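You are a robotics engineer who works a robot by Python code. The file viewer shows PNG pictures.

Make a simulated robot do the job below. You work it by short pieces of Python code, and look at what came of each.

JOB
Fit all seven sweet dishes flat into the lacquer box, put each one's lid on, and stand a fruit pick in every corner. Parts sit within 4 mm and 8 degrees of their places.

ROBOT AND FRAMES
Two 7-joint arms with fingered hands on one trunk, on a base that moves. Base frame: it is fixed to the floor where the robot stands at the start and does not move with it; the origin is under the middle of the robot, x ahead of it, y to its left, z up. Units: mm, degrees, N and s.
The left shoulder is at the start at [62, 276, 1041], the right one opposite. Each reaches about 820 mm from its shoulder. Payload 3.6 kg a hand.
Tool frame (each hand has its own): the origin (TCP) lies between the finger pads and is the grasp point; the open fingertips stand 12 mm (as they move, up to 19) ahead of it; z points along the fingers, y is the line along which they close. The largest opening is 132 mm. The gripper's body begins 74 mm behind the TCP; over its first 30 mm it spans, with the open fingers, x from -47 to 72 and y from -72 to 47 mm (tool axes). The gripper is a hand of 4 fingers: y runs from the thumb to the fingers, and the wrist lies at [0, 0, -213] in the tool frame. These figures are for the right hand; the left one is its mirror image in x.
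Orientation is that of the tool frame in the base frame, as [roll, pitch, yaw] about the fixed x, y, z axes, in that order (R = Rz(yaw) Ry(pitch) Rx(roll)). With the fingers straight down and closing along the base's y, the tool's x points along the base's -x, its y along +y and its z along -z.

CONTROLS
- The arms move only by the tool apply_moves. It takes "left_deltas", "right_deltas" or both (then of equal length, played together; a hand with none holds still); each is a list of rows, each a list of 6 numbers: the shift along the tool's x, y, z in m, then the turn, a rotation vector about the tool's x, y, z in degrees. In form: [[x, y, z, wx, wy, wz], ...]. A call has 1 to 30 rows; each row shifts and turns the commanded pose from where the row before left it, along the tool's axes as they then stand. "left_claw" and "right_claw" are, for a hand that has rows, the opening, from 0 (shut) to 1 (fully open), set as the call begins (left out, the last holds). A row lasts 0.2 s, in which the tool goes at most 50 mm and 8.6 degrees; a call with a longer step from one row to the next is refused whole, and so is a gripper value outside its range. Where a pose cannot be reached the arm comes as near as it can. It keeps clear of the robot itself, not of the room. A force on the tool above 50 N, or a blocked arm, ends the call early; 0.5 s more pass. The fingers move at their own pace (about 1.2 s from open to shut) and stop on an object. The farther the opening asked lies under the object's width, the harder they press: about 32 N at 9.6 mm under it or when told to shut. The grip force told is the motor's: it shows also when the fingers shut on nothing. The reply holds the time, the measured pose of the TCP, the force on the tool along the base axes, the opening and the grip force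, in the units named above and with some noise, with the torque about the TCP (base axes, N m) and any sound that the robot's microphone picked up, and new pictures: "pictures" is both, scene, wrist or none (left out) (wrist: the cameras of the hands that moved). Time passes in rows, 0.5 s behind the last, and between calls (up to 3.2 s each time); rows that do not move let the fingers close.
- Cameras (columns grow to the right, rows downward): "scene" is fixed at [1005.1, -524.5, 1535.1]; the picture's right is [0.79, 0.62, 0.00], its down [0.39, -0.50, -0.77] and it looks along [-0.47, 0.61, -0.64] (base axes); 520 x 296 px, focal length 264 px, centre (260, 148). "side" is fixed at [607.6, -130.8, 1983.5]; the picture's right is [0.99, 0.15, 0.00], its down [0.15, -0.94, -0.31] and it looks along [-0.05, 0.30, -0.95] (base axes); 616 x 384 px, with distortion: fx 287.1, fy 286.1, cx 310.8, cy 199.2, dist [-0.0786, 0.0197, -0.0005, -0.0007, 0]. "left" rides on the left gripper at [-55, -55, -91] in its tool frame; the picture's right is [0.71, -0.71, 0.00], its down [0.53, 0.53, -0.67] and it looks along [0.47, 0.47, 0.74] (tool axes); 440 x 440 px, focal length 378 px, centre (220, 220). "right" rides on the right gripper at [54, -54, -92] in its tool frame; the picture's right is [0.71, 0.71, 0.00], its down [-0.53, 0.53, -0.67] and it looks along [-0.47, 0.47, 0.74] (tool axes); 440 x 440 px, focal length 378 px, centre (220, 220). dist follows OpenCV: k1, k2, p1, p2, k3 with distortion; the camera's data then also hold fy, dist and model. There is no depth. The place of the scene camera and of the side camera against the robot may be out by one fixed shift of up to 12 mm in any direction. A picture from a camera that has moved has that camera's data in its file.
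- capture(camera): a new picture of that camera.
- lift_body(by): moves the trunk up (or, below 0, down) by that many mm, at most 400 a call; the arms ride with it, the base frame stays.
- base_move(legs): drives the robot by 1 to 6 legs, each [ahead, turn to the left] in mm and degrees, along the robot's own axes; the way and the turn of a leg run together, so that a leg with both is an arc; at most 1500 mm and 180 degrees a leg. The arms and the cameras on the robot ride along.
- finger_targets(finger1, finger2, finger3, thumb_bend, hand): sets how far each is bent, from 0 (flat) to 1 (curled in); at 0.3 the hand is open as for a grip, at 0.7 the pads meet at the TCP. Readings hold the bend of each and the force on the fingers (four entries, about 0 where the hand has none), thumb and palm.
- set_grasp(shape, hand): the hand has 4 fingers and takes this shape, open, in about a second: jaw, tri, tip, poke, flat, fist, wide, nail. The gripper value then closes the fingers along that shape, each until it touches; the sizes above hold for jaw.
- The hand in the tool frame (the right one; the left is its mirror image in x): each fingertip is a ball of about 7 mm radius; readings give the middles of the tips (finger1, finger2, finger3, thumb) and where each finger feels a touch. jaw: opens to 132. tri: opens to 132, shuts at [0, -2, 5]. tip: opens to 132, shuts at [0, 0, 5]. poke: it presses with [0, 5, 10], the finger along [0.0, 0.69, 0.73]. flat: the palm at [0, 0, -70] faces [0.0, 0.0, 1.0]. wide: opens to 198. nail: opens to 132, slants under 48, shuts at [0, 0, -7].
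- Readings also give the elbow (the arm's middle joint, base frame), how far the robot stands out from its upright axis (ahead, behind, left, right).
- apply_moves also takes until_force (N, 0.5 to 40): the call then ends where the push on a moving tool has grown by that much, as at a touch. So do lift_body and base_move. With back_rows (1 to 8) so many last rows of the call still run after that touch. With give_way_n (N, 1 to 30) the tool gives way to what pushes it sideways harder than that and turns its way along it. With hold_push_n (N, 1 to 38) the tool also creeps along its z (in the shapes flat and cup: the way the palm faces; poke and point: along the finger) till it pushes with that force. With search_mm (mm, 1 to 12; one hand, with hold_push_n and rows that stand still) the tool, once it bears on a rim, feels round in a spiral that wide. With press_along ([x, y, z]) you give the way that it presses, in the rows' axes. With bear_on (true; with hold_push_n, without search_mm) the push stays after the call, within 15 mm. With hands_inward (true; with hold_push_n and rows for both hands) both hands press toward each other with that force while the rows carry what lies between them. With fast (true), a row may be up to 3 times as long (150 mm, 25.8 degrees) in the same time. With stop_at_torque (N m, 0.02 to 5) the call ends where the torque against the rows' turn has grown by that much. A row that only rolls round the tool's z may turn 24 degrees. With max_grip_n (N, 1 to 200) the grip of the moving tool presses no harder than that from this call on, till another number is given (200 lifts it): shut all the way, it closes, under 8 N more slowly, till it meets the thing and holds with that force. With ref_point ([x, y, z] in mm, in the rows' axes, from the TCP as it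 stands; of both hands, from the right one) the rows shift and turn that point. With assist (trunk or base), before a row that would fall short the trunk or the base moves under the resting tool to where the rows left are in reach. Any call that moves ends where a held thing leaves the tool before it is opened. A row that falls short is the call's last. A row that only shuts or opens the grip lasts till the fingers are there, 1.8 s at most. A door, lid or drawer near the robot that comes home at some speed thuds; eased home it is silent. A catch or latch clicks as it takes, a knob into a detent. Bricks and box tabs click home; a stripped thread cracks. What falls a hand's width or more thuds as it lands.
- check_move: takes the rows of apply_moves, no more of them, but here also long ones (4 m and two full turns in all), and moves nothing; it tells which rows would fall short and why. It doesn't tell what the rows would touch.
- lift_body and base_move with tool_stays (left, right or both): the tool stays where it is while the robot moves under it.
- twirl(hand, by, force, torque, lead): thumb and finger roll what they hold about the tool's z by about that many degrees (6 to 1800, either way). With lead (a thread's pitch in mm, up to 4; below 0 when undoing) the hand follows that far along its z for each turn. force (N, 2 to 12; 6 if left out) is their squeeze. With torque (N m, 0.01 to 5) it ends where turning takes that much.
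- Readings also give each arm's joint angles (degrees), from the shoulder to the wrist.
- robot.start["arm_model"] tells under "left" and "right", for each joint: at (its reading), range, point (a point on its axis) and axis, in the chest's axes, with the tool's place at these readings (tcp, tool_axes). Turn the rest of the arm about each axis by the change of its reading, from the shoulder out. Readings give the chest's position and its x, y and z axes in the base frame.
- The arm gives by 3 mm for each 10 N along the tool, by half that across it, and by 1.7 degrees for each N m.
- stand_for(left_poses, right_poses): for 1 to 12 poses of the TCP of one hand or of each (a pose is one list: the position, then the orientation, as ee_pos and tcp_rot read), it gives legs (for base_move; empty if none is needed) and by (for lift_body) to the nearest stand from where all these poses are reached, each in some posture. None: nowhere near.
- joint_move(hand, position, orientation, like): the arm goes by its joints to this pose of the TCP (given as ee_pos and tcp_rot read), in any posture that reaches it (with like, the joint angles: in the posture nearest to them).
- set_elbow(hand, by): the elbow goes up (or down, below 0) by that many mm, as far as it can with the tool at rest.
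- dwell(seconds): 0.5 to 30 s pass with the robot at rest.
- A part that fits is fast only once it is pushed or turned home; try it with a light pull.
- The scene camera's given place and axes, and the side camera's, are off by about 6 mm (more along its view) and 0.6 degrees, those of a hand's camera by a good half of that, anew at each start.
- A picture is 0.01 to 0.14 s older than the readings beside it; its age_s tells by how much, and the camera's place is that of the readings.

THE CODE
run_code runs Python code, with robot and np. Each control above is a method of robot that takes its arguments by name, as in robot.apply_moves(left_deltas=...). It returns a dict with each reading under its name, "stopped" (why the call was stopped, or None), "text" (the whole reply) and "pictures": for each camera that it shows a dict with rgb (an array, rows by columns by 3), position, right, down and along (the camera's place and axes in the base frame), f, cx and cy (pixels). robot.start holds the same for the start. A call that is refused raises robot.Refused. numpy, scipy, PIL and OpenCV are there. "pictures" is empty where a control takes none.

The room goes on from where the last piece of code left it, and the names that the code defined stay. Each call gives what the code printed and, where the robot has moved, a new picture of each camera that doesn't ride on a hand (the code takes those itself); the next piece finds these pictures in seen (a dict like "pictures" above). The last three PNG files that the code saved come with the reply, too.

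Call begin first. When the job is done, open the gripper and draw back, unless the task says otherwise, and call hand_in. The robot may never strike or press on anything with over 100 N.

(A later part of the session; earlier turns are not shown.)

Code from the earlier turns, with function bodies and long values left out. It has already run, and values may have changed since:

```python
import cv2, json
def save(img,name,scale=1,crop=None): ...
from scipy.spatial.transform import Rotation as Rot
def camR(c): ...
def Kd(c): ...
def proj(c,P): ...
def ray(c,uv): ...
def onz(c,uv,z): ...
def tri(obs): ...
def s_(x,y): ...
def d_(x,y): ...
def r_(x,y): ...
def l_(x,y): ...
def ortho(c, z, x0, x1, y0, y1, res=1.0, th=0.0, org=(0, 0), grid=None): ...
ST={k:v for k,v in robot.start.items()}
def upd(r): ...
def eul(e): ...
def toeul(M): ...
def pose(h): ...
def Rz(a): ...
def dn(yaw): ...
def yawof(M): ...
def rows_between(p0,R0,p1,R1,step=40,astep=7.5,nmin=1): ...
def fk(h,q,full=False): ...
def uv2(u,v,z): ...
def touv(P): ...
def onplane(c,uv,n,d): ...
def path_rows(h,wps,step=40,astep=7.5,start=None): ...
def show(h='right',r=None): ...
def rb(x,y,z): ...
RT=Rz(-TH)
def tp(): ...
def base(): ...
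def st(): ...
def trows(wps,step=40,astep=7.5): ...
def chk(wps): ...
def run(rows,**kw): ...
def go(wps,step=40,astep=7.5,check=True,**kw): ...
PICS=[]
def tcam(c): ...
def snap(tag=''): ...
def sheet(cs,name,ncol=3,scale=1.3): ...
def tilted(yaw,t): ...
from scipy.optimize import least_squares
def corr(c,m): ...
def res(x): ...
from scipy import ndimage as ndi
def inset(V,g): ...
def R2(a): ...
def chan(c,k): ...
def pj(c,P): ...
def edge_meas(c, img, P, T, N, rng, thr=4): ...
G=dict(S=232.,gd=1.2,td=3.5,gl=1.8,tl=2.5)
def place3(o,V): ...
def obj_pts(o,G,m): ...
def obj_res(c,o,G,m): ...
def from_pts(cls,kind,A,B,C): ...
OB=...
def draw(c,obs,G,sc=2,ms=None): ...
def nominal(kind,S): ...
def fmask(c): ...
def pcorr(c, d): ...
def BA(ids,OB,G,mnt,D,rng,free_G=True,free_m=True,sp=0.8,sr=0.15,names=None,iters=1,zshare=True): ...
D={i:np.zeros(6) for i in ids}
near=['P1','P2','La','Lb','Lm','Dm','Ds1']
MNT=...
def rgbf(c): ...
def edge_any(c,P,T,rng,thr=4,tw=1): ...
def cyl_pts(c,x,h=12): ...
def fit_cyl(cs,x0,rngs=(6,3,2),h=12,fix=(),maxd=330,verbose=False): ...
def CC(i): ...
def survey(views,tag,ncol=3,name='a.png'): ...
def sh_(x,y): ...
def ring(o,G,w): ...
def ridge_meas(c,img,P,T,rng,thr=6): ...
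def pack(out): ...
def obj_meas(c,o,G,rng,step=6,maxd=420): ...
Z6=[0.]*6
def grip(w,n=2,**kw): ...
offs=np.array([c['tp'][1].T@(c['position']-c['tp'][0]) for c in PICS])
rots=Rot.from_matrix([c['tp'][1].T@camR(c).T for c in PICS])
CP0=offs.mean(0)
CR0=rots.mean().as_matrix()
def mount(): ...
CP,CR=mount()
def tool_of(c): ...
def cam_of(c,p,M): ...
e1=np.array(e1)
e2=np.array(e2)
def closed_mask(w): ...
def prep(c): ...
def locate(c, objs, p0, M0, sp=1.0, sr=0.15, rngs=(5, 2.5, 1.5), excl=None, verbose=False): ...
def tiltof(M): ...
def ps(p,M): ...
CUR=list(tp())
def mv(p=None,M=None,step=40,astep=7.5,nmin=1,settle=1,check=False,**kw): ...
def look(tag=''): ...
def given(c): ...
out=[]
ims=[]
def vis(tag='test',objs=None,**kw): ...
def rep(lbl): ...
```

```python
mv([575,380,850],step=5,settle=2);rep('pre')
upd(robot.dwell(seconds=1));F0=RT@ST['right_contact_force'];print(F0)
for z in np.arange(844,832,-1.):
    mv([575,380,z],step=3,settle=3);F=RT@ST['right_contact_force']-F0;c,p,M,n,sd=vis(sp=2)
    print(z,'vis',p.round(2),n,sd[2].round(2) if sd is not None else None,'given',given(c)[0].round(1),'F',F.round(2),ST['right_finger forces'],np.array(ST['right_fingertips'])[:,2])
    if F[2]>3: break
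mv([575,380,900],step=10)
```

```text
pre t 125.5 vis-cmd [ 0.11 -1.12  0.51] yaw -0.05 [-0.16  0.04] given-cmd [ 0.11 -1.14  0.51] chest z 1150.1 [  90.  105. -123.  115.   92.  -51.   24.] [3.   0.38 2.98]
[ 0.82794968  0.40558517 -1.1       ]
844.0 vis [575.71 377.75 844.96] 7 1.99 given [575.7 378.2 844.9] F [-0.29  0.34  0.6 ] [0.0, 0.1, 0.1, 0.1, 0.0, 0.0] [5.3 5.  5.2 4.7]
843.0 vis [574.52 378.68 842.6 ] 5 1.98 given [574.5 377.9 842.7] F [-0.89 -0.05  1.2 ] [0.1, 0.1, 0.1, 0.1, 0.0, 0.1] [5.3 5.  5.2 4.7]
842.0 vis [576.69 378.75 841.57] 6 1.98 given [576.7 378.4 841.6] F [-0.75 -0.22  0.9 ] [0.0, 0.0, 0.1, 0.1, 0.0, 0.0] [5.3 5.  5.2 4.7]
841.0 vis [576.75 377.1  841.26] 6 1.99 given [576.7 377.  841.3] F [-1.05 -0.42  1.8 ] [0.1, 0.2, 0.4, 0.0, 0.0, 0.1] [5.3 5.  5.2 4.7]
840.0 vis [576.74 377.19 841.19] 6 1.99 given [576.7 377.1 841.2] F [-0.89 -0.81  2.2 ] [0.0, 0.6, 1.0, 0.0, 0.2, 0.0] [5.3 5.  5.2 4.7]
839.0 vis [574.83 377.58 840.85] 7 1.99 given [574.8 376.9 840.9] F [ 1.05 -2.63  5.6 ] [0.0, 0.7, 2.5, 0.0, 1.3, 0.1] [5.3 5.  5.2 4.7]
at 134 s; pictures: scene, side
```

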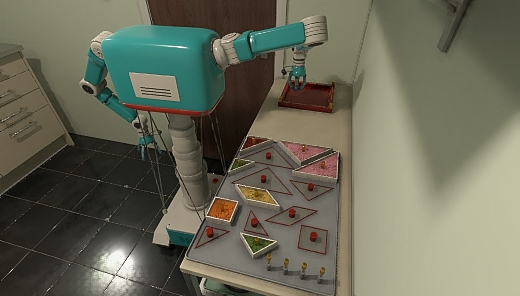

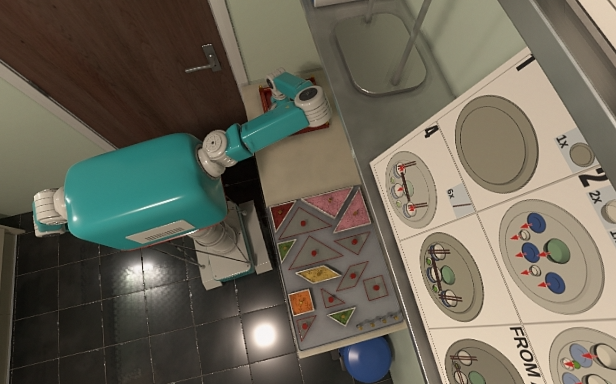

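```python
b=OB['box'];pt=np.array([b['x'],b['y'],0])+Rz(b['th'])@[0,-126,0]
mv([pt[0],pt[1],900],dn(-1));mv([pt[0],pt[1],868],step=5,settle=2)
upd(robot.dwell(seconds=1));F0=RT@ST['right_contact_force']
for z in np.arange(863,853,-1.):
    mv([pt[0],pt[1],z],step=3,settle=3);F=RT@ST['right_contact_force']-F0;c,p,M,n,sd=vis(sp=2)
    print(z,'vis',p.round(2),n,sd[2].round(2) if sd is not None else None,'given',given(c)[0].round(1),'F',F.round(2),ST['right_finger forces'])
    if sum(ST['right_finger forces'])>1.5: break
mv([pt[0],pt[1],900],step=10);save(c,'a.png',2)
```

```text
863.0 vis [629.02 309.73 863.45] 76 0.99 given [630.9 310.4 862.1] F [ 0.5   0.66 -0.4 ] [0.0, 0.0, 0.0, 0.0, 0.1, 0.0]
862.0 vis [628.98 310.46 863.92] 80 0.99 given [631.  310.2 862.7] F [ 0.61  1.15 -0.4 ] [0.1, 0.1, 0.1, 0.1, 0.0, 0.0]
861.0 vis [630.04 310.67 862.1 ] 64 0.98 given [631.5 310.6 860.5] F [ 0.    1.52 -0.4 ] [0.0, 0.1, 0.0, 0.0, 0.1, 0.0]
860.0 vis [631.4  309.49 859.74] 51 0.97 given [632.2 309.9 857.9] F [-0.6  -0.39 -0.2 ] [0.1, 0.1, 0.0, 0.1, 0.0, 0.1]
859.0 vis [629.06 310.23 860.25] 57 0.97 given [630.1 310.5 858.5] F [0.96 1.22 0.6 ] [0.0, 0.8, 0.7, 0.0, 0.0, 0.0]
858.0 vis [630.54 310.61 859.05] 60 0.96 given [632.1 310.  857.7] F [0.03 1.08 3.9 ] [1.4, 0.5, 2.5, 0.0, 0.1, 0.0]
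at 145 s; pictures: scene, side, a.png
```

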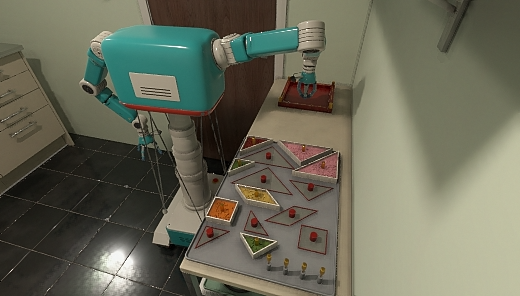

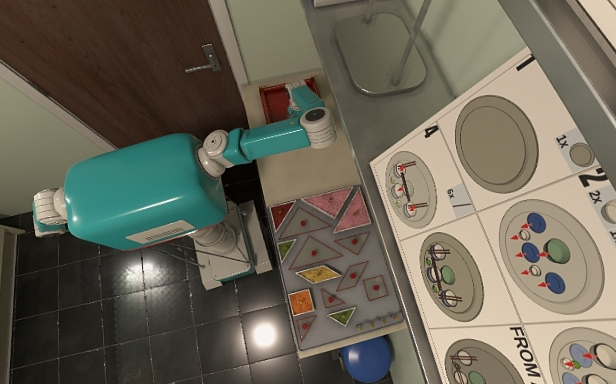

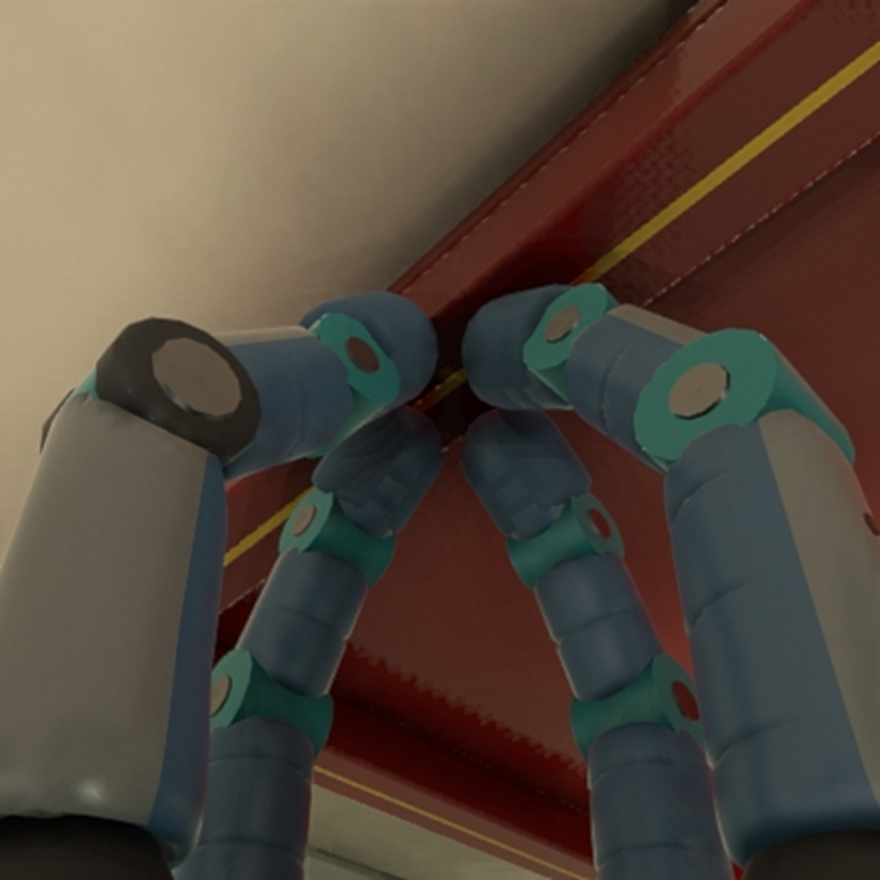

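```python
for n in OB:
    OB[n]['grp']='box' if n=='box' else 'tray';OB[n]['name']=n
    if n not in near and n!='box': OB[n]['z']=850.05 if OB[n]['cls']=='dish' else 830.14
def group(g): return [o for o in OB.values() if o['grp']==g]
MAPT=[np.eye(2),np.zeros(2)]
EXTRA={}
def shift_all(c0,d,dth):
    for o in list(OB.values())+list(EXTRA.values()):
        if o['grp']=='hand': continue
        xy=R2(dth)@(np.array([o['x'],o['y']])-c0)+c0+d;o['x'],o['y']=xy;o['th']+=dth
    MAPT[0]=R2(dth)@MAPT[0];MAPT[1]=R2(dth)@(MAPT[1]-c0)+c0+d
def centre_pts(o,step=6):
    V=place3(o,ring(o,G,1) if o['cls']=='box' else (ring(o,G,0)+ring(o,G,1))/2);P=[]
    for k in range(len(V)):
        a,b=V[k],V[(k+1)%len(V)];m=int(np.linalg.norm(b-a)/step);P.append(a+np.linspace(.05,.95,m)[:,None]*(b-a))
    return np.vstack(P)
def coarse(cs,objs,R=30,excl=None):
    data=[]
    for c in cs:
        prep(c);cc=cam_of(c,*given(c));mk=c['mask'] if excl is None else c['mask']|excl
        for cl,ch in(('dish','white'),('lid','red'),('box','G')):
            os_=[o for o in objs if o['cls']==cl]
            if not os_: continue
            im=chan(c,ch);r=ndi.grey_opening(im,size=(13,13));r=np.clip(im-r,0,40);r=ndi.gaussian_filter(r,1.5)-ndi.gaussian_filter(r,6);r[mk]=0
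            P=np.vstack([centre_pts(o) for o in os_]);P=P[(np.linalg.norm(P-cc['position'],axis=1)<450)&((P-cc['position'])@cc['along']>60)]
            data.append((cc,r,P))
    c0=np.mean([given(c)[0][:2] for c in cs],0);best=[]
    for dth in(-1.4,-.7,0,.7,1.4):
        g=np.arange(-R,R+.1,1.5);DD=np.stack(np.meshgrid(g,g),-1).reshape(-1,2);sc=np.zeros(len(DD))
        for cc,r,P in data:
            if not len(P): continue
            Q=P.copy();Q[:,:2]=(P[:,:2]-c0)@R2(dth).T+c0
            A=(Q[None]+np.c_[DD,np.zeros(len(DD))][:,None]).reshape(-1,3);q=pj(cc,A).round().astype(int)
            ok=(q.min(1)>=0)&(q.max(1)<440);v=np.zeros(len(q));v[ok]=r[q[ok,1],q[ok,0]];sc+=v.reshape(len(DD),-1).sum(1)
        j=sc.argmax();far=np.linalg.norm(DD-DD[j],axis=1)>6;best.append((sc[j],dth,DD[j],sc[far].max()))
    s,dth,d,s2=max(best,key=lambda a:a[0]);print('coarse',d,dth,'score %.0f next %.0f'%(s,s2));shift_all(c0,d,dth)
def refine(cs,objs,excls=None,rngs=(6,3,1.5)):
    # move the map so that it agrees with the mean of the pictures' given poses
    ds=[]
    for j,c in enumerate(cs):
        p0,M0=given(c);p,M,e,n,sd=locate(c,objs,p0,M0,sp=[3,3,.6],sr=[.08,.08,.7],rngs=rngs,excl=None if excls is None else excls[j])
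        if n<25: print('few points',n);continue
        c['vis']=(p,M);ds.append((p,p0,(yawof(M0)-yawof(M)+180)%360-180,e,n,sd))
    dth=np.mean([d[2] for d in ds]);c0=np.mean([d[0][:2] for d in ds],0);d=np.mean([d[1][:2] for d in ds],0)-c0
    shift_all(c0,d,dth);print('refine',d.round(2),round(dth,2),[(round(x[3],2),x[4],x[5][:2].round(2).tolist(),(x[1]-x[0]).round(1).tolist()) for x in ds])
def mapbase():
    b=base();xy=MAPT[0].T@(b[:2]-MAPT[1]);return np.r_[xy,b[2]-np.degrees(np.arctan2(MAPT[0][1,0],MAPT[0][0,0]))]
def drive_to(v,tol=35):
    # v: where the base's middle should stand along the table (odometry frame)
    for k in range(3):
        b=base();dv=v-b[1]
        if abs(dv)<tol: break
        mb=mapbase();L=dv/np.sin(np.radians(b[2]));turn=0.
        uend=mb[0]+L*np.cos(np.radians(mb[2]))
        if abs(L)>250:
            turn=float(np.clip(.5*(90-mb[2])+.5*np.degrees((uend-75)/L),-2.5,2.5))
        if abs(turn)<1: turn=0.
        M0=CUR[1];y0=yawof(tp()[1])
        r=upd(robot.base_move(legs=[[float(L),turn]]))
        if r['stopped']: print('BASE STOPPED',r['stopped'])
        upd(robot.dwell(seconds=.5));p,M=tp();CUR[:]=p,Rz(yawof(M)-yawof(M0))@M0
        if r['stopped']: break
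    print('base',base().round(1),'map',mapbase().round(1))
mv([620,400,980],dn(20),check=True);grip(132,4)
drive_to(-400);st()
o=OB['P2'];mv([o['x'],o['y']-20,980],dn(44),check=True);c1=look('tray')
mv([o['x']-20,o['y']-10,980],dn(130),check=True);c2=look('tray');st()
objs=[OB[n] for n in near];coarse([c1,c2],objs);refine([c1,c2],objs)
save(np.hstack([draw(cam_of(c,*given(c)),group('tray'),G) for c in(c1,c2)]),'a.png')
```

```text
base [  79.5 -387.5   90.7] map [  79.5 -387.5   90.7]
t 152.3 p [647.4 -59.5 978.5] yaw 17.8 tilt [0.  0.2] F [0.1 0.1 0.7] w 131.8 g 0.1 q [  93  114 -103  107  104  -76  -10] elb [ 656. -342. 1257.] stop None
t 156.4 p [650.  -55.4 980. ] yaw 130.2 tilt [-0.1  0.1] F [ 0.  -0.4 -0.3] w 131.8 g 0.0 q [  88  114  -98  106  105  -76 -123] elb [ 658. -334. 1258.] stop None
coarse [-1.5 -4.5] 0 score 4731 next 2009
refine [0.74 0.48] -0.03 [(np.float64(0.04), 144, [0.18, 0.18], [1.1, 1.3, 0.3]), (np.float64(0.09), 292, [0.15, 0.17], [0.4, -0.3, 0.6])]
at 156 s; pictures: scene, side, a.png
```

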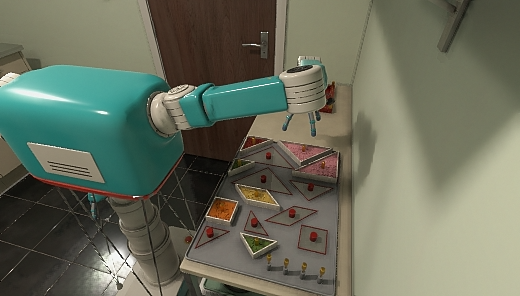

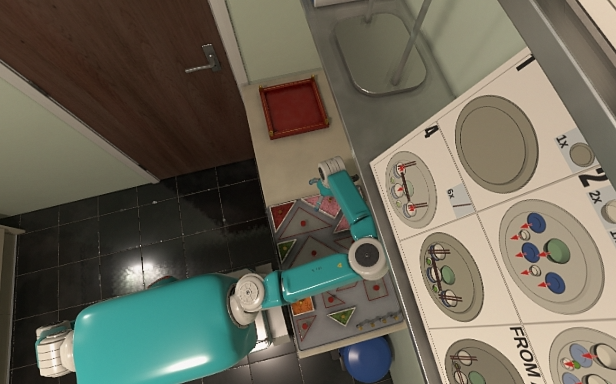

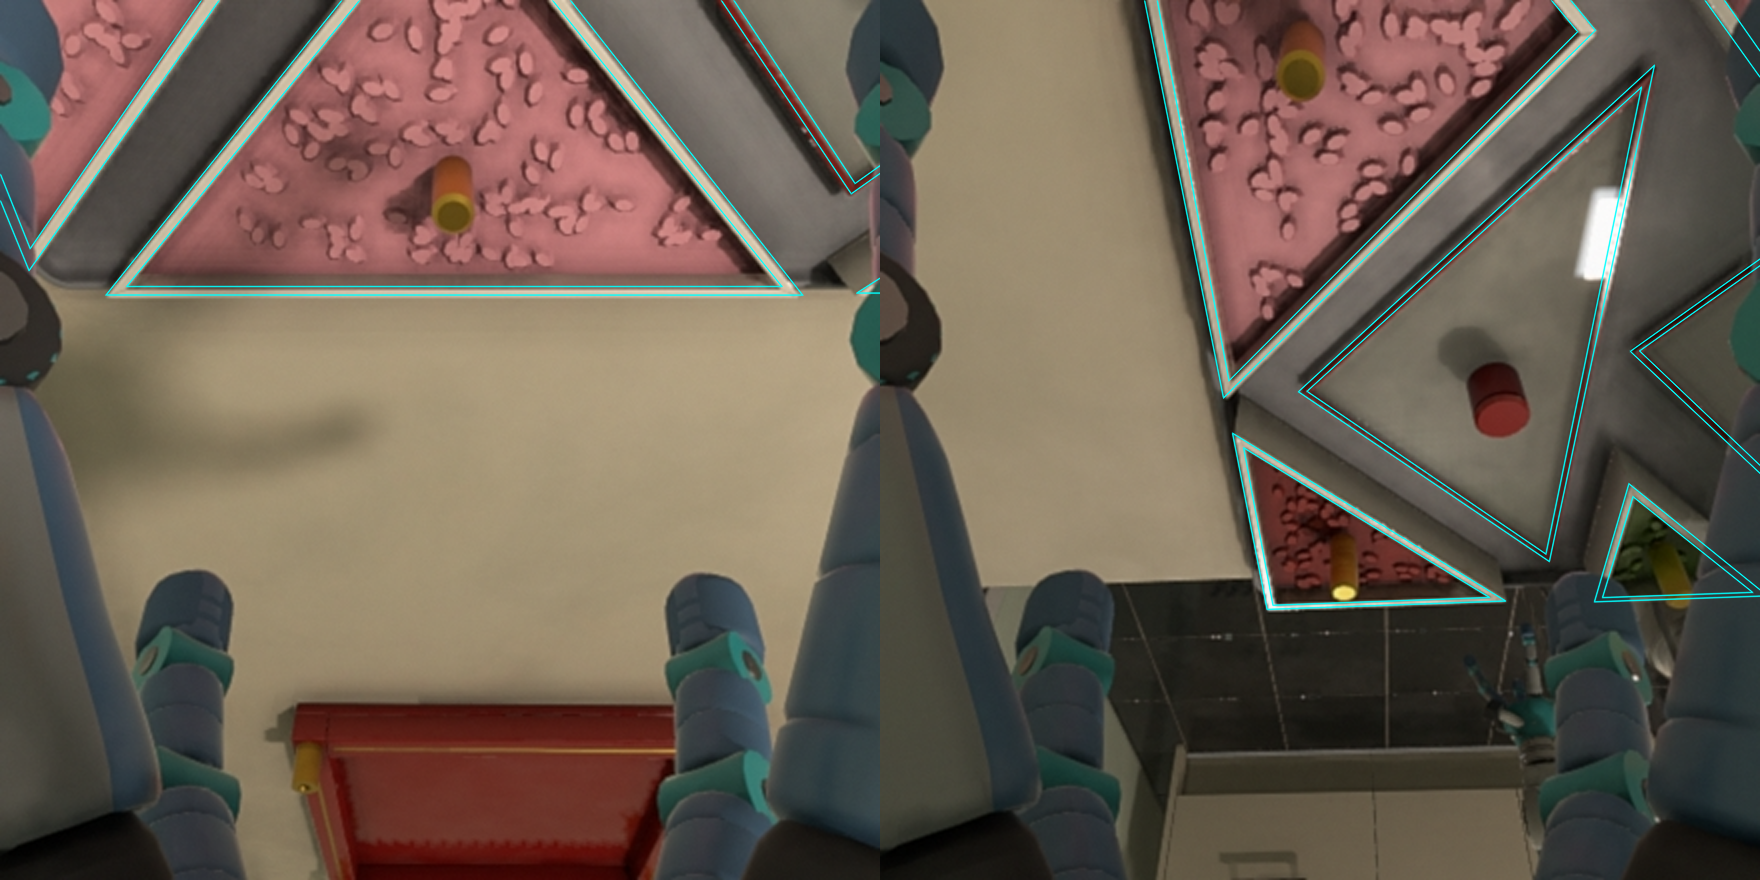

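```python
def wrap(a): return (a+180)%360-180
def servo(target,yaw,objs,z,tol=.4,n=3,step=5,tag='servo',sp=[.7,.7,.6],quiet=False):
    # bring the true tool pose to target xy, height z; CUR is the commanded pose
    for k in range(n+1):
        c,p,M,cnt,sd=vis(tag,objs,sp=sp,sr=[.08,.08,.12])
        e=np.r_[np.array(target[:2])-p[:2],z-p[2]];ey=wrap(yaw-yawof(M))
        if not quiet: print('  servo',c['id'],ps(p,M),'err',e.round(2),'n',cnt,None if sd is None else sd[:3].round(2))
        if (np.linalg.norm(e[:2])<tol and abs(e[2])<1 and abs(ey)<.5) or k==n: break
        mv(CUR[0]+e*[.9,.9,.8 if abs(e[2])>.7 else 0],Rz(ey if abs(ey)>.3 else 0)@CUR[1],step=step,settle=2)
    return c,p,M
def descend(dz,step=4,settle=2,**kw): return mv(CUR[0]+[0,0,-dz],step=step,settle=settle,**kw)
o=OB['P2'];yaw=-63
mv([o['x'],o['y'],930],dn(yaw),check=True);grip(30,5)
mv([o['x'],o['y'],895],step=10,settle=2)
c,p,M=servo([o['x'],o['y']],yaw,objs,895,tol=.7);st()
save(draw(cam_of(c,p,M),objs,G),'a.png')
```

```text
Traceback (most recent call last):
  File "code31", line 14, in <module>
    mv([o['x'],o['y'],930],dn(yaw),check=True);grip(30,5)
    ~~^^^^^^^^^^^^^^^^^^^^^^^^^^^^^^^^^^^^^^^^
  File "code26", line 56, in mv
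    if 'every row' not in t: raise RuntimeError(t)
                             ^^^^^^^^^^^^^^^^^^^^^
RuntimeError: right hand would fall short: row 7, 8, 9, 10, 11, 12, 13, 14, 15, 16, 17, 18, 19, 20, 21 (row 7: joint 7 at its end (1 is at the shoulder); short by 2.0 mm and 7.0 degrees; another posture of the arm reaches the last pose; with assist the robot looks for a place from which the rows are in reach)
at 156 s; pictures: scene, side
```

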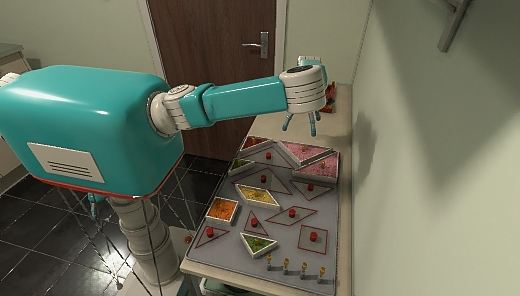

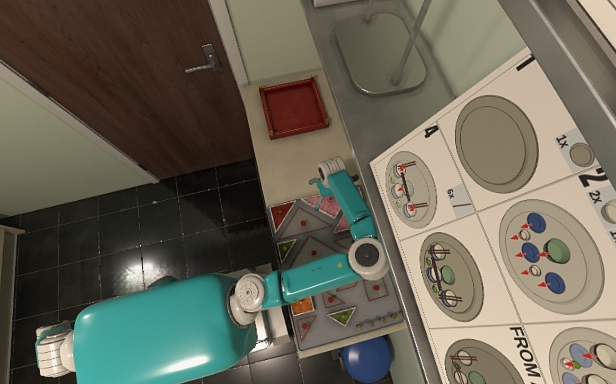

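```python
def uyaw(M): return (yawof(M)+172)%360-172
def goto(p,yaw,step=40,astep=7.5,**kw):
    y0=uyaw(CUR[1]);p0=CUR[0].copy();p=np.array(p,float);n=int(np.ceil(abs(yaw-y0)/150+1e-9))
    for k in range(1,n+1):
        mv(p0+(p-p0)*k/n,dn(y0+(yaw-y0)*k/n),step=step,astep=astep,check=True,settle=1 if k==n else 0,**kw)
goto([o['x'],o['y'],950],yaw);grip(30,5)
mv([o['x'],o['y'],895],step=10,settle=2)
c,p,M=servo([o['x'],o['y']],yaw,objs,895,tol=.7);st()
save(draw(cam_of(c,p,M),objs,G),'a.png')
```

```text
servo 68 [666.61 -49.01 893.49] yaw -62.65 tilt [0.06 0.17] err [ 0.4  -0.66  1.51] n 56 [0.13 0.08 0.13]
  servo 69 [668.16 -50.37 894.83] yaw -63.18 tilt [0.01 0.11] err [-1.15  0.7   0.17] n 59 [0.13 0.08 0.13]
  servo 70 [667.48 -50.16 895.67] yaw -63.11 tilt [0.04 0.25] err [-0.48  0.49 -0.67] n 60 [0.13 0.08 0.14]
t 169.2 p [668.  -50.3 895.6] yaw -63.4 tilt [-0.   0.3] F [-0.3 -1.  -0.2] w 30.4 g 0.0 q [ 68 107 -94 101 104 -61  68] elb [ 657. -309. 1241.] stop None
at 169 s; pictures: scene, side, a.png
```

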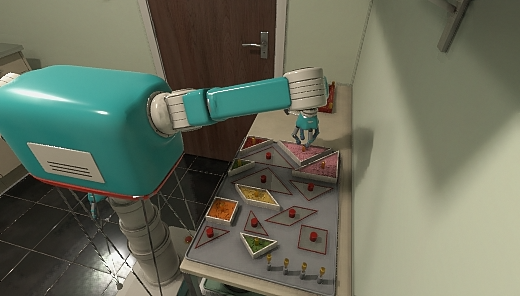

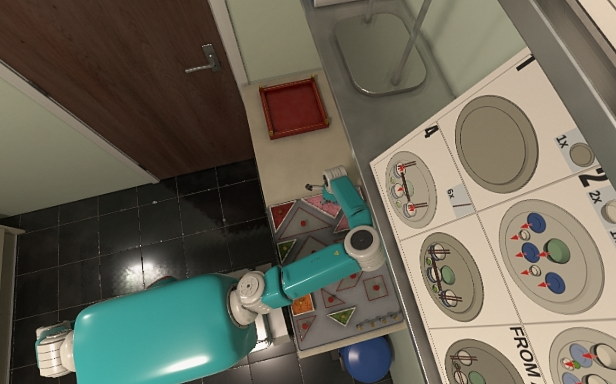

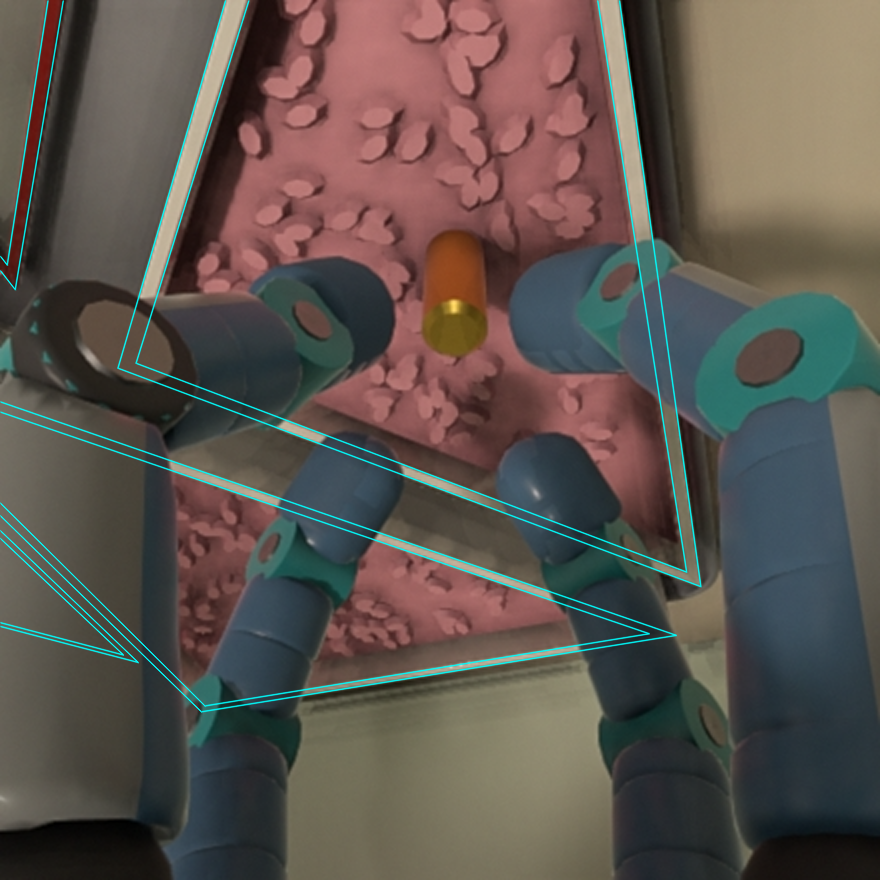

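```python
descend(29.5,step=6)
c0,p,M=servo([o['x'],o['y']],yaw,objs,865.7,tol=.5);st()
upd(robot.dwell(seconds=1));F0=RT@ST['right_contact_force']
grip(16,3);grip(0,4,max_grip_n=20);st();print(ST['right_finger forces'],ST['right_fingertips'])
c1,p1,M1,n,sd=vis('grip',objs,sp=[.7,.7,.6],sr=[.08,.08,.12]);print(ps(p1,M1),n)
save(np.hstack([draw(cam_of(c0,p,M),objs,G),draw(cam_of(c1,p1,M1),objs,G)]),'a.png')
```

```text
servo 71 [666.37 -49.36 867.54] yaw -63.15 tilt [-0.09  0.26] err [ 0.64 -0.3  -1.84] n 55 [0.09 0.05 0.11]
  servo 72 [666.58 -49.83 864.92] yaw -63.19 tilt [-0.09  0.16] err [0.43 0.16 0.78] n 54 [0.09 0.05 0.11]
t 171.4 p [667.4 -49.5 864.2] yaw -63.4 tilt [-0.   0.3] F [ 0.2 -0.6  0. ] w 30.4 g 0.1 q [ 65 105 -95 100 103 -57  68] elb [ 658. -295. 1234.] stop None
t 175.9 p [667.6 -49.3 864.1] yaw -63.4 tilt [-0.1  0.4] F [ 0.7 -0.6 -0.6] w 18.1 g 19.7 q [ 65 105 -95 100 103 -57  68] elb [ 662. -293. 1233.] stop None
[15.1, 14.3, 14.5, 0.0, 14.5, 0.1] [[9.7, -0.2, 3.0], [0.0, 8.9, 2.5], [-9.1, -0.1, 2.5], [-0.1, -11.0, 2.1]]
[666.28 -49.65 864.94] yaw -63.21 tilt [-0.11  0.2 ] 32
at 176 s; pictures: scene, side, a.png
```

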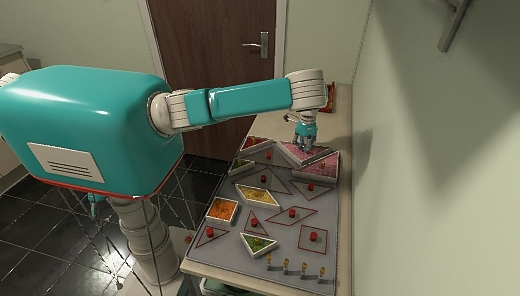

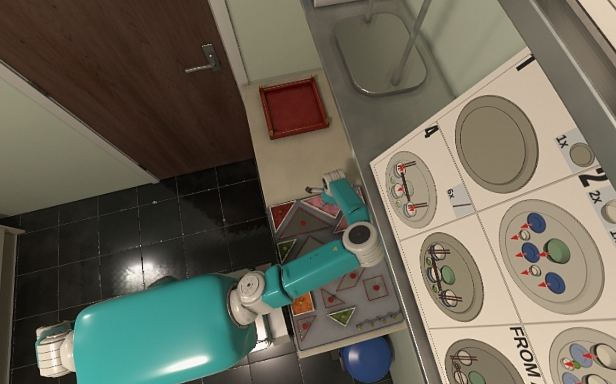

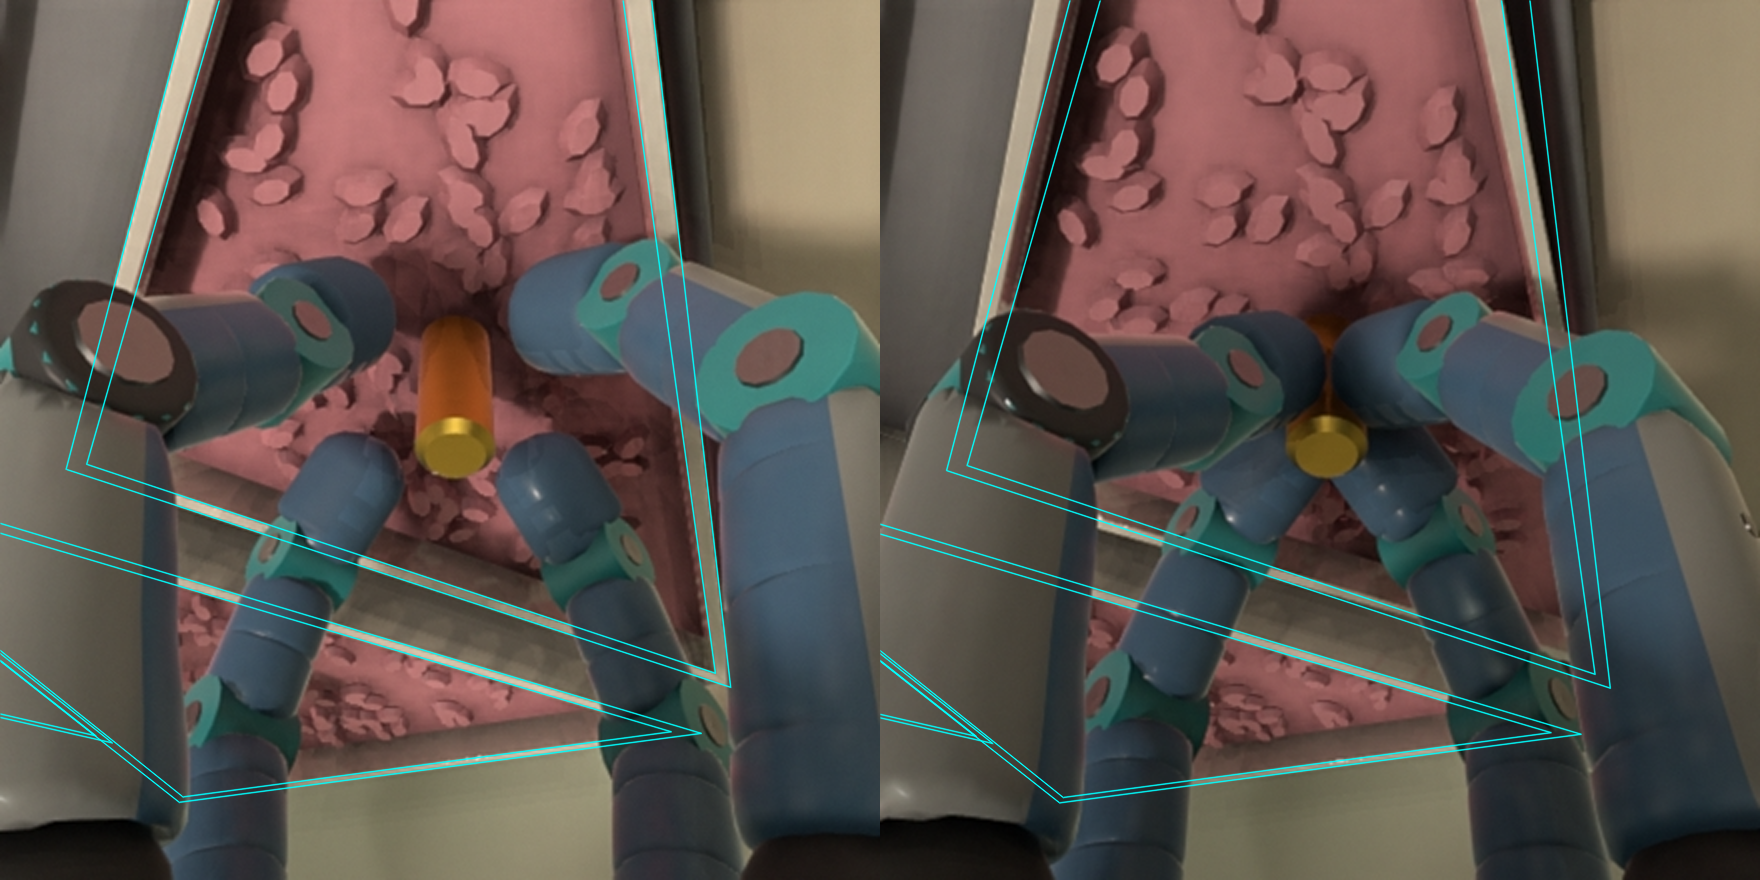

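```python
def closed_mask(w):
    m=np.zeros((440,440),np.uint8)
    Ln=[(0,270),(40,180),(55,157),(85,154),(105,167),(155,168),(165,157),(200,155),(222,170),(222,205),(195,212),(150,228),(108,240),(106,440),(0,440)]
    Lf=[(222,235),(200,272),(198,285),(182,298),(165,350),(165,380),(150,440),(100,440),(103,350),(120,338),(140,285),(143,265),(160,245),(172,222),(200,212)]
    Rn=[(226,170),(245,155),(272,150),(292,146),(310,156),(350,166),(385,168),(420,200),(440,240),(440,440),(350,440),(332,240),(300,212),(260,210),(230,200)]
    Rf=[(228,240),(250,268),(252,290),(266,298),(285,350),(283,375),(298,440),(350,440),(345,350),(325,335),(305,275),(300,255),(288,240),(280,215),(245,212)]
    d=max(0,(w-6)/24)
    for pg,sx,sy in((Ln,-30,-26),(Rn,32,-28),(Lf,-21,6),(Rf,22,6)):
        a=np.array(pg,float);k=np.clip((500-a[:,1:2])/330,.3,1);a=a+k*np.array([sx,sy])*d
        cv2.fillPoly(m,[a.astype(np.int32)],1)
    m[150:270,195:255]=1
    return ndi.binary_dilation(m>0,iterations=6)
def prep(c):
    if 'mask' not in c:
        c['mask']=fmask(c);w=np.linalg.norm(c['tips'][1]-c['tips'][3])-14
        if w<50: c['mask']|=closed_mask(w)
    for k in('white','red','G'): chan(c,k)
    rgbf(c);return c
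def oR(o): return Rot.from_rotvec([o.get('tx',0),o.get('ty',0),0],degrees=True).as_matrix()@Rz(o['th'])
def set_pose(o,P,Rm):
    o=dict(o);z=Rm[:,2];ax=np.cross([0,0,1],z);s=np.linalg.norm(ax);rv=ax/s*np.arctan2(s,z[2]) if s>1e-9 else np.zeros(3)
    Ry=Rot.from_rotvec(rv).as_matrix().T@Rm
    o.update(x=P[0],y=P[1],z=P[2],tx=np.degrees(rv[0]),ty=np.degrees(rv[1]),th=np.degrees(np.arctan2(Ry[1,0],Ry[0,0])));return o
def oP(o): return np.array([o['x'],o['y'],o['z']])
HELD={}
def set_held(o,p,M): HELD.update(o=o,t=M.T@(oP(o)-p),R=M.T@oR(o))
def held_at(p,M): return set_pose(HELD['o'],p+M@HELD['t'],M@HELD['R'])
def ostr(o): return '(%.2f %.2f %.2f) th %.2f tilt(%.2f %.2f)'%(o['x'],o['y'],o['z'],o['th'],o.get('tx',0),o.get('ty',0))
KN=dict(dish=(18.6,5.9),lid=(20.5,10.1))
def knob_pts(c,o):
    h,r=KN[o['cls']];Rm=oR(o);cl=dict(position=Rm.T@(c['position']-oP(o)))
    d=-cl['position'][:2];a0=np.arctan2(d[1],d[0]);a=a0+np.radians(np.linspace(-85,85,15))
    P=np.c_[r*np.cos(a),r*np.sin(a),h-.8*(np.sin(a-a0))**2];T=np.c_[-np.sin(a),np.cos(a),0*a]
    return P,T
def fit_held(c,p,M,sxy=1.5,sz=.3,st_=1.0,yaws=(0,),rngs=(5,2.5,1.5),commit=True):
    prep(c);cc=cam_of(c,p,M);o0=held_at(p,M);R0=oR(o0);piv=np.array([0,0,10.]);best=None
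    nomask={k:v for k,v in cc.items() if k!='mask'}
    def mk(d):
        Rm=Rot.from_rotvec(d[3:],degrees=True).as_matrix()@R0;return set_pose(o0,oP(o0)+R0@piv+d[:3]-Rm@piv,Rm)
    for y in yaws:
        d=np.array([0,0,0,0,0,y],float)
        for rng in rngs:
            o=mk(d);m=obj_meas(cc,o,G,rng,step=2)
            if m is None: break
            Pk,Tk=knob_pts(cc,o);qk,nk,ok,b=edge_any(nomask,Pk@oR(o).T+oP(o),Tk@oR(o).T,rng,thr=6,tw=0);Pk,qk,nk=Pk[ok],qk[ok],nk[ok]
            fs=max(.3,rng/4)
            def raw(d):
                o=mk(d);return np.r_[obj_res(cc,o,G,m),((pj(cc,Pk@oR(o).T+oP(o))-qk)*nk).sum(1)]
            wt=np.r_[np.full(len(m['f']),1/.6),np.full(len(Pk),1/1.2)]
            def f(d):
                r=raw(d);r=np.sign(r)*fs*np.sqrt(np.log1p((r/fs)**2));return np.r_[r*wt,d[:2]/sxy,d[2]/sz,d[3:5]/st_,d[5]/10]
            s=least_squares(f,d);d=s.x
        else:
            r=raw(d);sc=(abs(r)<.5).sum()
            if best is None or sc>best[0]: best=(sc,d,np.median(abs(r)),np.sqrt(np.diag(np.linalg.inv(s.jac.T@s.jac))),len(r))
    if best is None: print('held: nothing seen');return o0,0,None
    o=mk(best[1])
    if commit: set_held(o,p,M)
    return o,(best[0],best[4],round(best[2],2)),best[3]
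for c in(c0,c1): c.pop('mask');prep(c)
p1,M1,e,n,sd=locate(c1,[OB['P1'],OB['La']],p,M,sp=.3,sr=.05);print(ps(p1,M1),n)
set_held(OB['P2'],p1,M1);oh,q,sd=fit_held(c1,p1,M1,sz=.1,st_=.3,yaws=(-6,-3,0,3,6),rngs=(10,5,2.5,1.5));print(ostr(oh),q,sd.round(2),HELD['t'].round(2))
OB['P2']['grp']='hand'
im1=draw(cam_of(c1,p1,M1),[oh],G);im1[cv2.resize(c1['mask'].astype(np.uint8),None,fx=2,fy=2)>0]//=2
for k in range(3):
    descend(-2,step=1);upd(robot.dwell(seconds=.5));c=look('lift');p,M=given(c);oh,q,sd=fit_held(c,p,M);print(ostr(oh),q,HELD['t'].round(2),'F',(RT@ST['right_contact_force']-F0).round(1),ST['right_finger forces'])
save(np.hstack([im1,draw(cam_of(c,p,M),[oh],G)]),'a.png')
```

```text
[666.5  -49.66 864.77] yaw -63.18 tilt [-0.08  0.16] 30
(665.05 -50.54 850.19) th 47.05 tilt(-0.40 -0.68) (np.int64(58), 70, np.float64(0.11)) [0.14 0.09 0.09 0.26 0.18 0.11] [-0.13 -1.65 14.59]
(665.94 -51.03 851.40) th 47.22 tilt(-0.93 -0.37) (np.int64(65), 77, np.float64(0.03)) [-0.23 -1.36 14.24] F [ 0.1 -0.7 -2. ] [15.0, 14.3, 14.5, 0.1, 14.4, 0.0]
(666.10 -51.55 853.79) th 47.25 tilt(-0.69 -0.42) (np.int64(67), 77, np.float64(0.03)) [-0.32 -1.23 14.09] F [ 0.2 -0.7 -1.6] [15.0, 14.3, 14.6, 0.0, 14.4, 0.0]
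(665.93 -51.03 855.88) th 47.11 tilt(-0.73 -0.22) (np.int64(69), 78, np.float64(0.04)) [-0.5  -1.22 14.03] F [ 0.5 -0.4 -1.8] [15.4, 13.9, 14.6, 0.1, 14.2, 0.0]
at 180 s; pictures: scene, side, a.png
```

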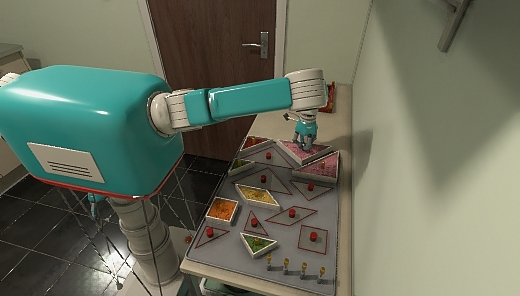

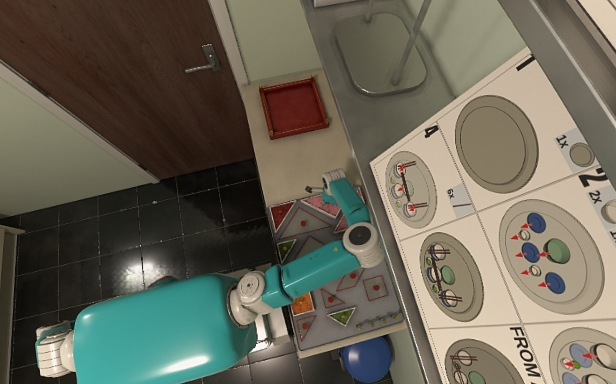

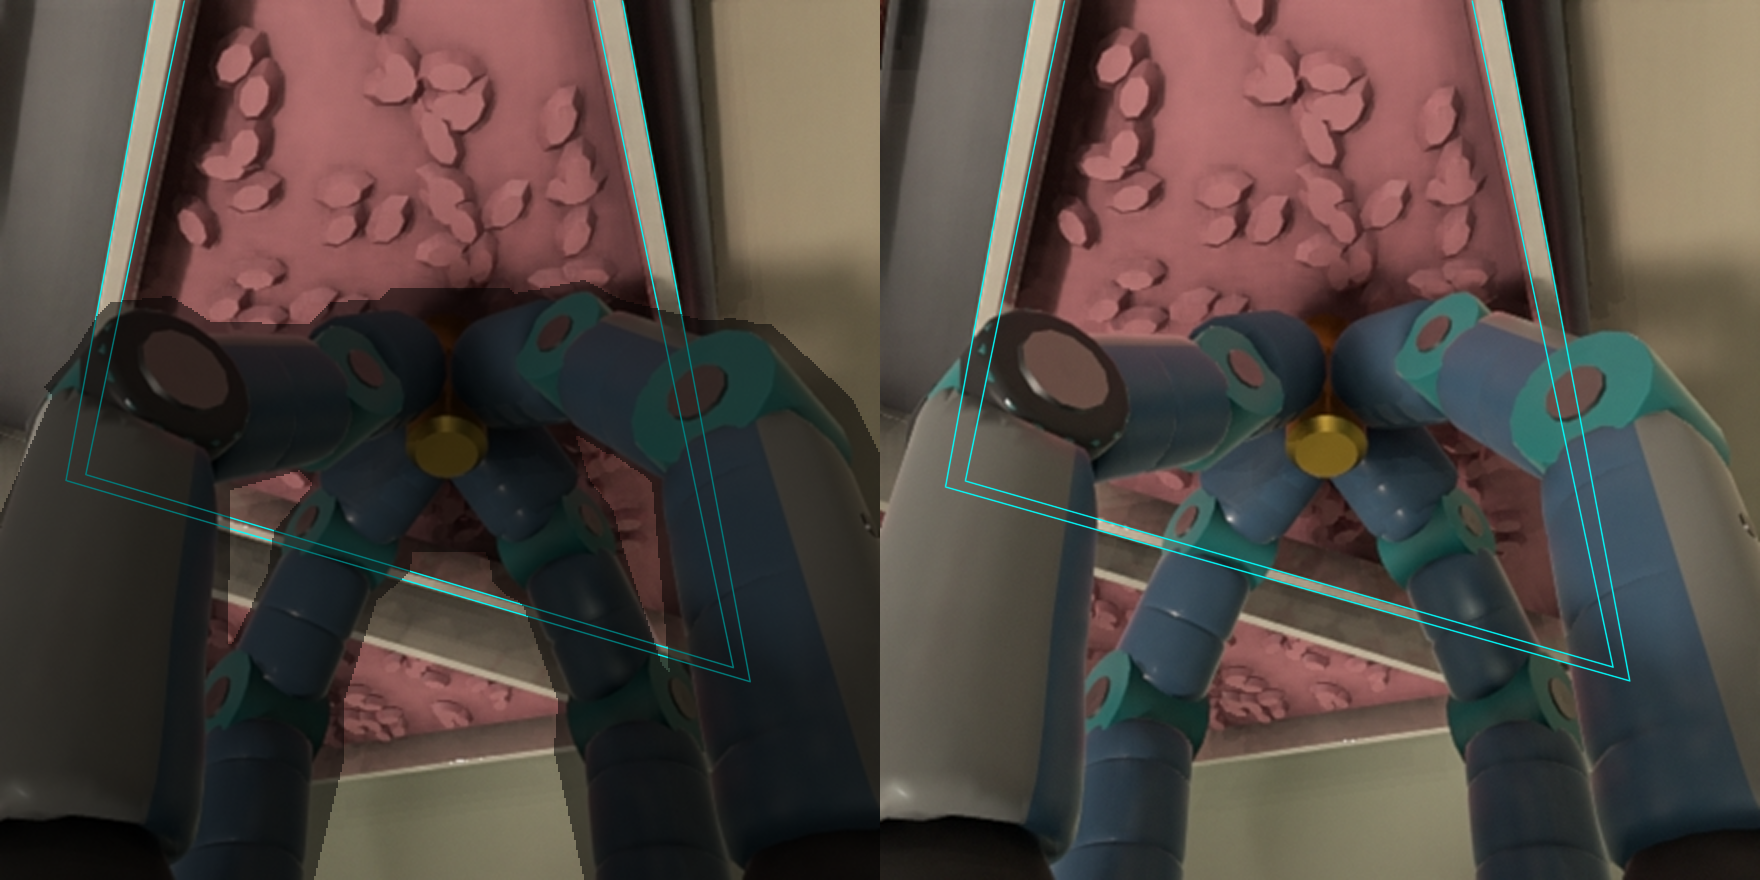

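```python
oflat=dict(OB['P2'],grp='tray')
def ring3(o,r,h,n=72):
    a=np.linspace(0,2*np.pi,n);return np.c_[r*np.cos(a),r*np.sin(a),np.full(n,h)]@oR(o).T+oP(o)
def zoom(c,cc,lines,ctr,half=35,sc=10):
    x0=int(ctr[0]-half);y0=int(ctr[1]-half);x0=max(0,min(440-2*half,x0));y0=max(0,min(440-2*half,y0))
    im=cv2.resize(c['rgb'][y0:y0+2*half,x0:x0+2*half],None,fx=sc,fy=sc,interpolation=cv2.INTER_CUBIC)
    for L in lines:
        q=(pj(cc,L)-[x0,y0]+.5)*sc-.5;cv2.polylines(im,[(q*16).astype(np.int32)],False,(0,255,255),1,cv2.LINE_AA,4)
    return im
ims=[]
for i in(70,72):
    c=PICS[i];c.pop('mask');prep(c);pp,MM,e,n,sd=locate(c,[oflat,OB['P1'],OB['La']],*given(c),sp=2,sr=.1);cc=cam_of(c,pp,MM);print(ps(pp,MM),e,n,sd.round(2))
    nm={k:v for k,v in cc.items() if k!='mask'}
    x,e,k=fit_cyl([nm],[oflat['x'],oflat['y'],868.6,6],h=14);print(x-[oflat['x'],oflat['y'],oflat['z'],0],e)
    x,e,k=fit_cyl([nm],[oflat['x'],oflat['y'],868.6,6],h=14,fix=(0,1));print(x-[oflat['x'],oflat['y'],oflat['z'],0],e)
    ims.append(zoom(c,cc,[ring3(oflat,6,18),ring3(oflat,4.8,19.2),ring3(oflat,6,-9)],pj(cc,ring3(oflat,0,8))[0],45,9))
save(np.hstack(ims),'a.png')
```

```text
[667.43 -50.15 895.57] yaw -63.13 tilt [0.03 0.21] 0.07361874359423976 87 [0.11 0.08 0.12 0.08 0.06 0.04]
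[ 0.02905273 -0.0485956  18.60471935  5.90291958] 0.18067578998420705
[-6.28765583e-05 -2.04097199e-04  1.86721023e+01  5.89993805e+00] 0.2064896209951193
[666.57 -49.83 864.9 ] yaw -63.20 tilt [-0.09  0.15] 0.044113062470217665 66 [0.08 0.05 0.1  0.08 0.05 0.07]
[-0.04052497 -0.06426903 18.57252567  5.98043783] 0.1822900599852112
[-1.28548590e-04 -4.14878538e-04  1.85964572e+01  5.95409220e+00] 0.28246459877873326
at 180 s; pictures: a.png
```

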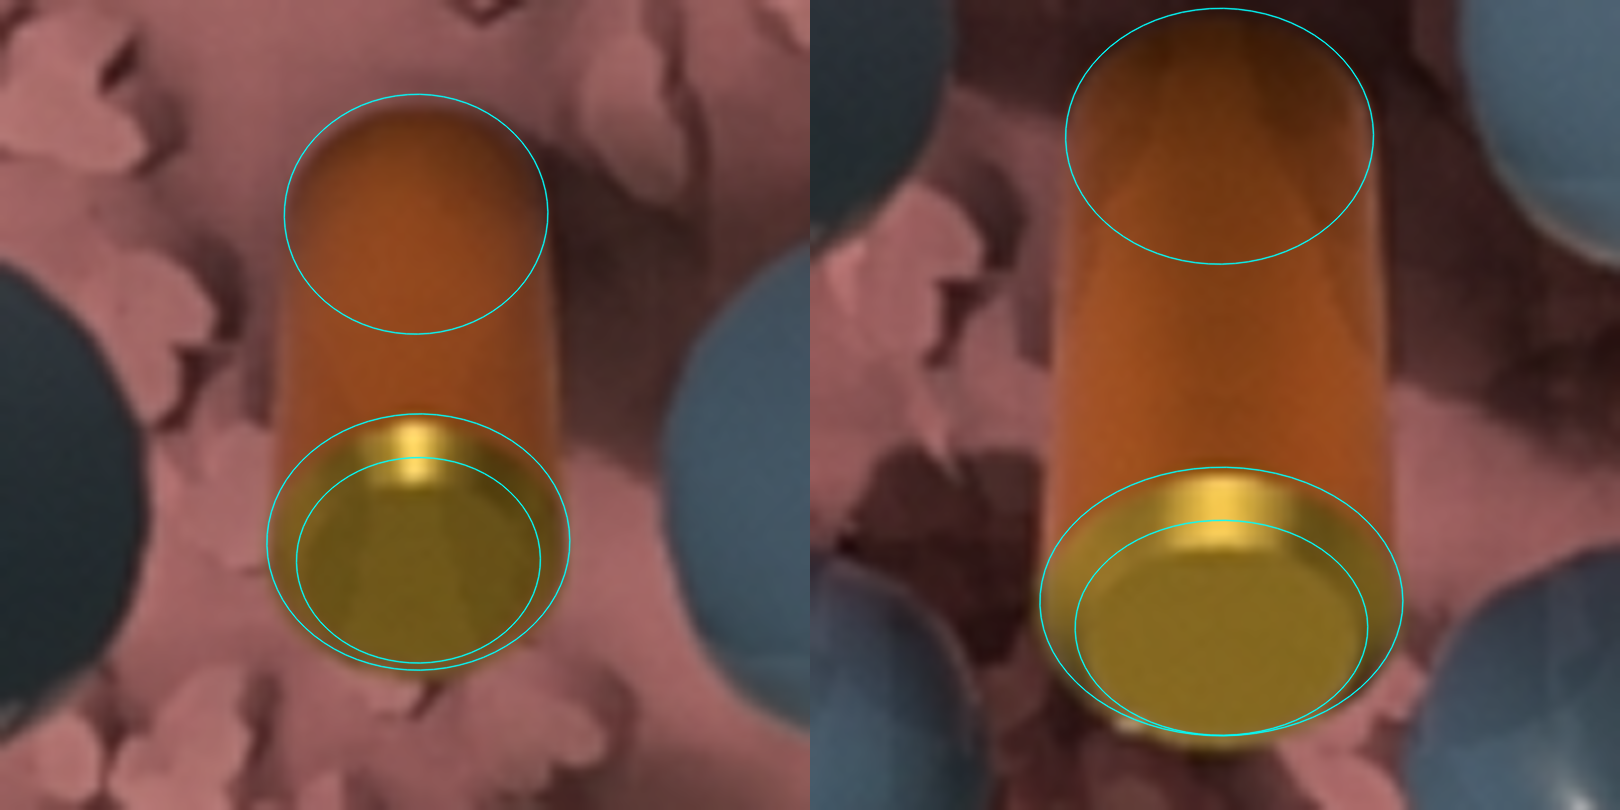

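```python
KN['dish']=(18.55,6.0)
def knob_pts(c,o):
    h,r=KN[o['cls']];Rm=oR(o);d=-(Rm.T@(c['position']-oP(o)))[:2];a0=np.arctan2(d[1],d[0]);a=a0+np.radians(np.linspace(-80,80,15))
    return np.c_[r*np.cos(a),r*np.sin(a),h+0*a],np.c_[-np.sin(a),np.cos(a),0*a]
sav=dict(HELD)
pp,MM,e,n,sd=locate(PICS[72],[oflat,OB['P1'],OB['La']],*given(PICS[72]),sp=2,sr=.1);set_held(oflat,pp,MM);oh,q,sd=fit_held(PICS[72],pp,MM,sz=1,st_=2);print('flat test',ostr(oh),q,sd.round(2))
HELD.update(sav)
for i in(73,74,75,76):
    oh,q,sd=fit_held(PICS[i],*given(PICS[i]),sz=1,st_=2);print(i,ostr(oh),q,HELD['t'].round(2),sd.round(2))
descend(-24,step=4);descend(-60,step=12);st()
c=look('carry');oh,q,sd=fit_held(c,*given(c),sz=1,st_=2);print(ostr(oh),q,HELD['t'].round(2))
save(draw(cam_of(c,*given(c)),[oh],G),'a.png')
```

```text
flat test (667.00 -49.69 849.99) th 44.17 tilt(-0.06 0.04) (np.int64(74), 77, np.float64(0.05)) [0.11 0.09 0.11 0.18 0.16 0.14]
73 (665.34 -51.46 851.24) th 47.08 tilt(-0.75 -0.01) (np.int64(71), 77, np.float64(0.04)) [-0.31 -1.29 14.05] [0.15 0.09 0.14 0.23 0.2  0.1 ]
74 (666.06 -51.07 851.57) th 47.21 tilt(-0.76 -0.16) (np.int64(72), 76, np.float64(0.03)) [-0.33 -1.27 14.06] [0.13 0.08 0.13 0.23 0.18 0.1 ]
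75 (666.10 -51.55 853.81) th 47.25 tilt(-0.65 -0.41) (np.int64(71), 76, np.float64(0.03)) [-0.33 -1.23 14.07] [0.13 0.08 0.13 0.23 0.18 0.1 ]
76 (665.85 -51.00 855.79) th 47.12 tilt(-0.82 -0.36) (np.int64(70), 76, np.float64(0.03)) [-0.44 -1.28 14.13] [0.14 0.08 0.13 0.23 0.19 0.1 ]
t 184.3 p [667.1 -51.7 955.1] yaw -63.4 tilt [-0.   0.3] F [ 0.2  0.5 -2.1] w 18.1 g 20.1 q [ 71 112 -87 102 106 -71  67] elb [ 656. -330. 1256.] stop None
(666.23 -52.90 939.05) th 48.61 tilt(-0.30 -0.24) (np.int64(60), 67, np.float64(0.07)) [-0.55 -1.15 14.11]
at 184 s; pictures: scene, side, a.png
```

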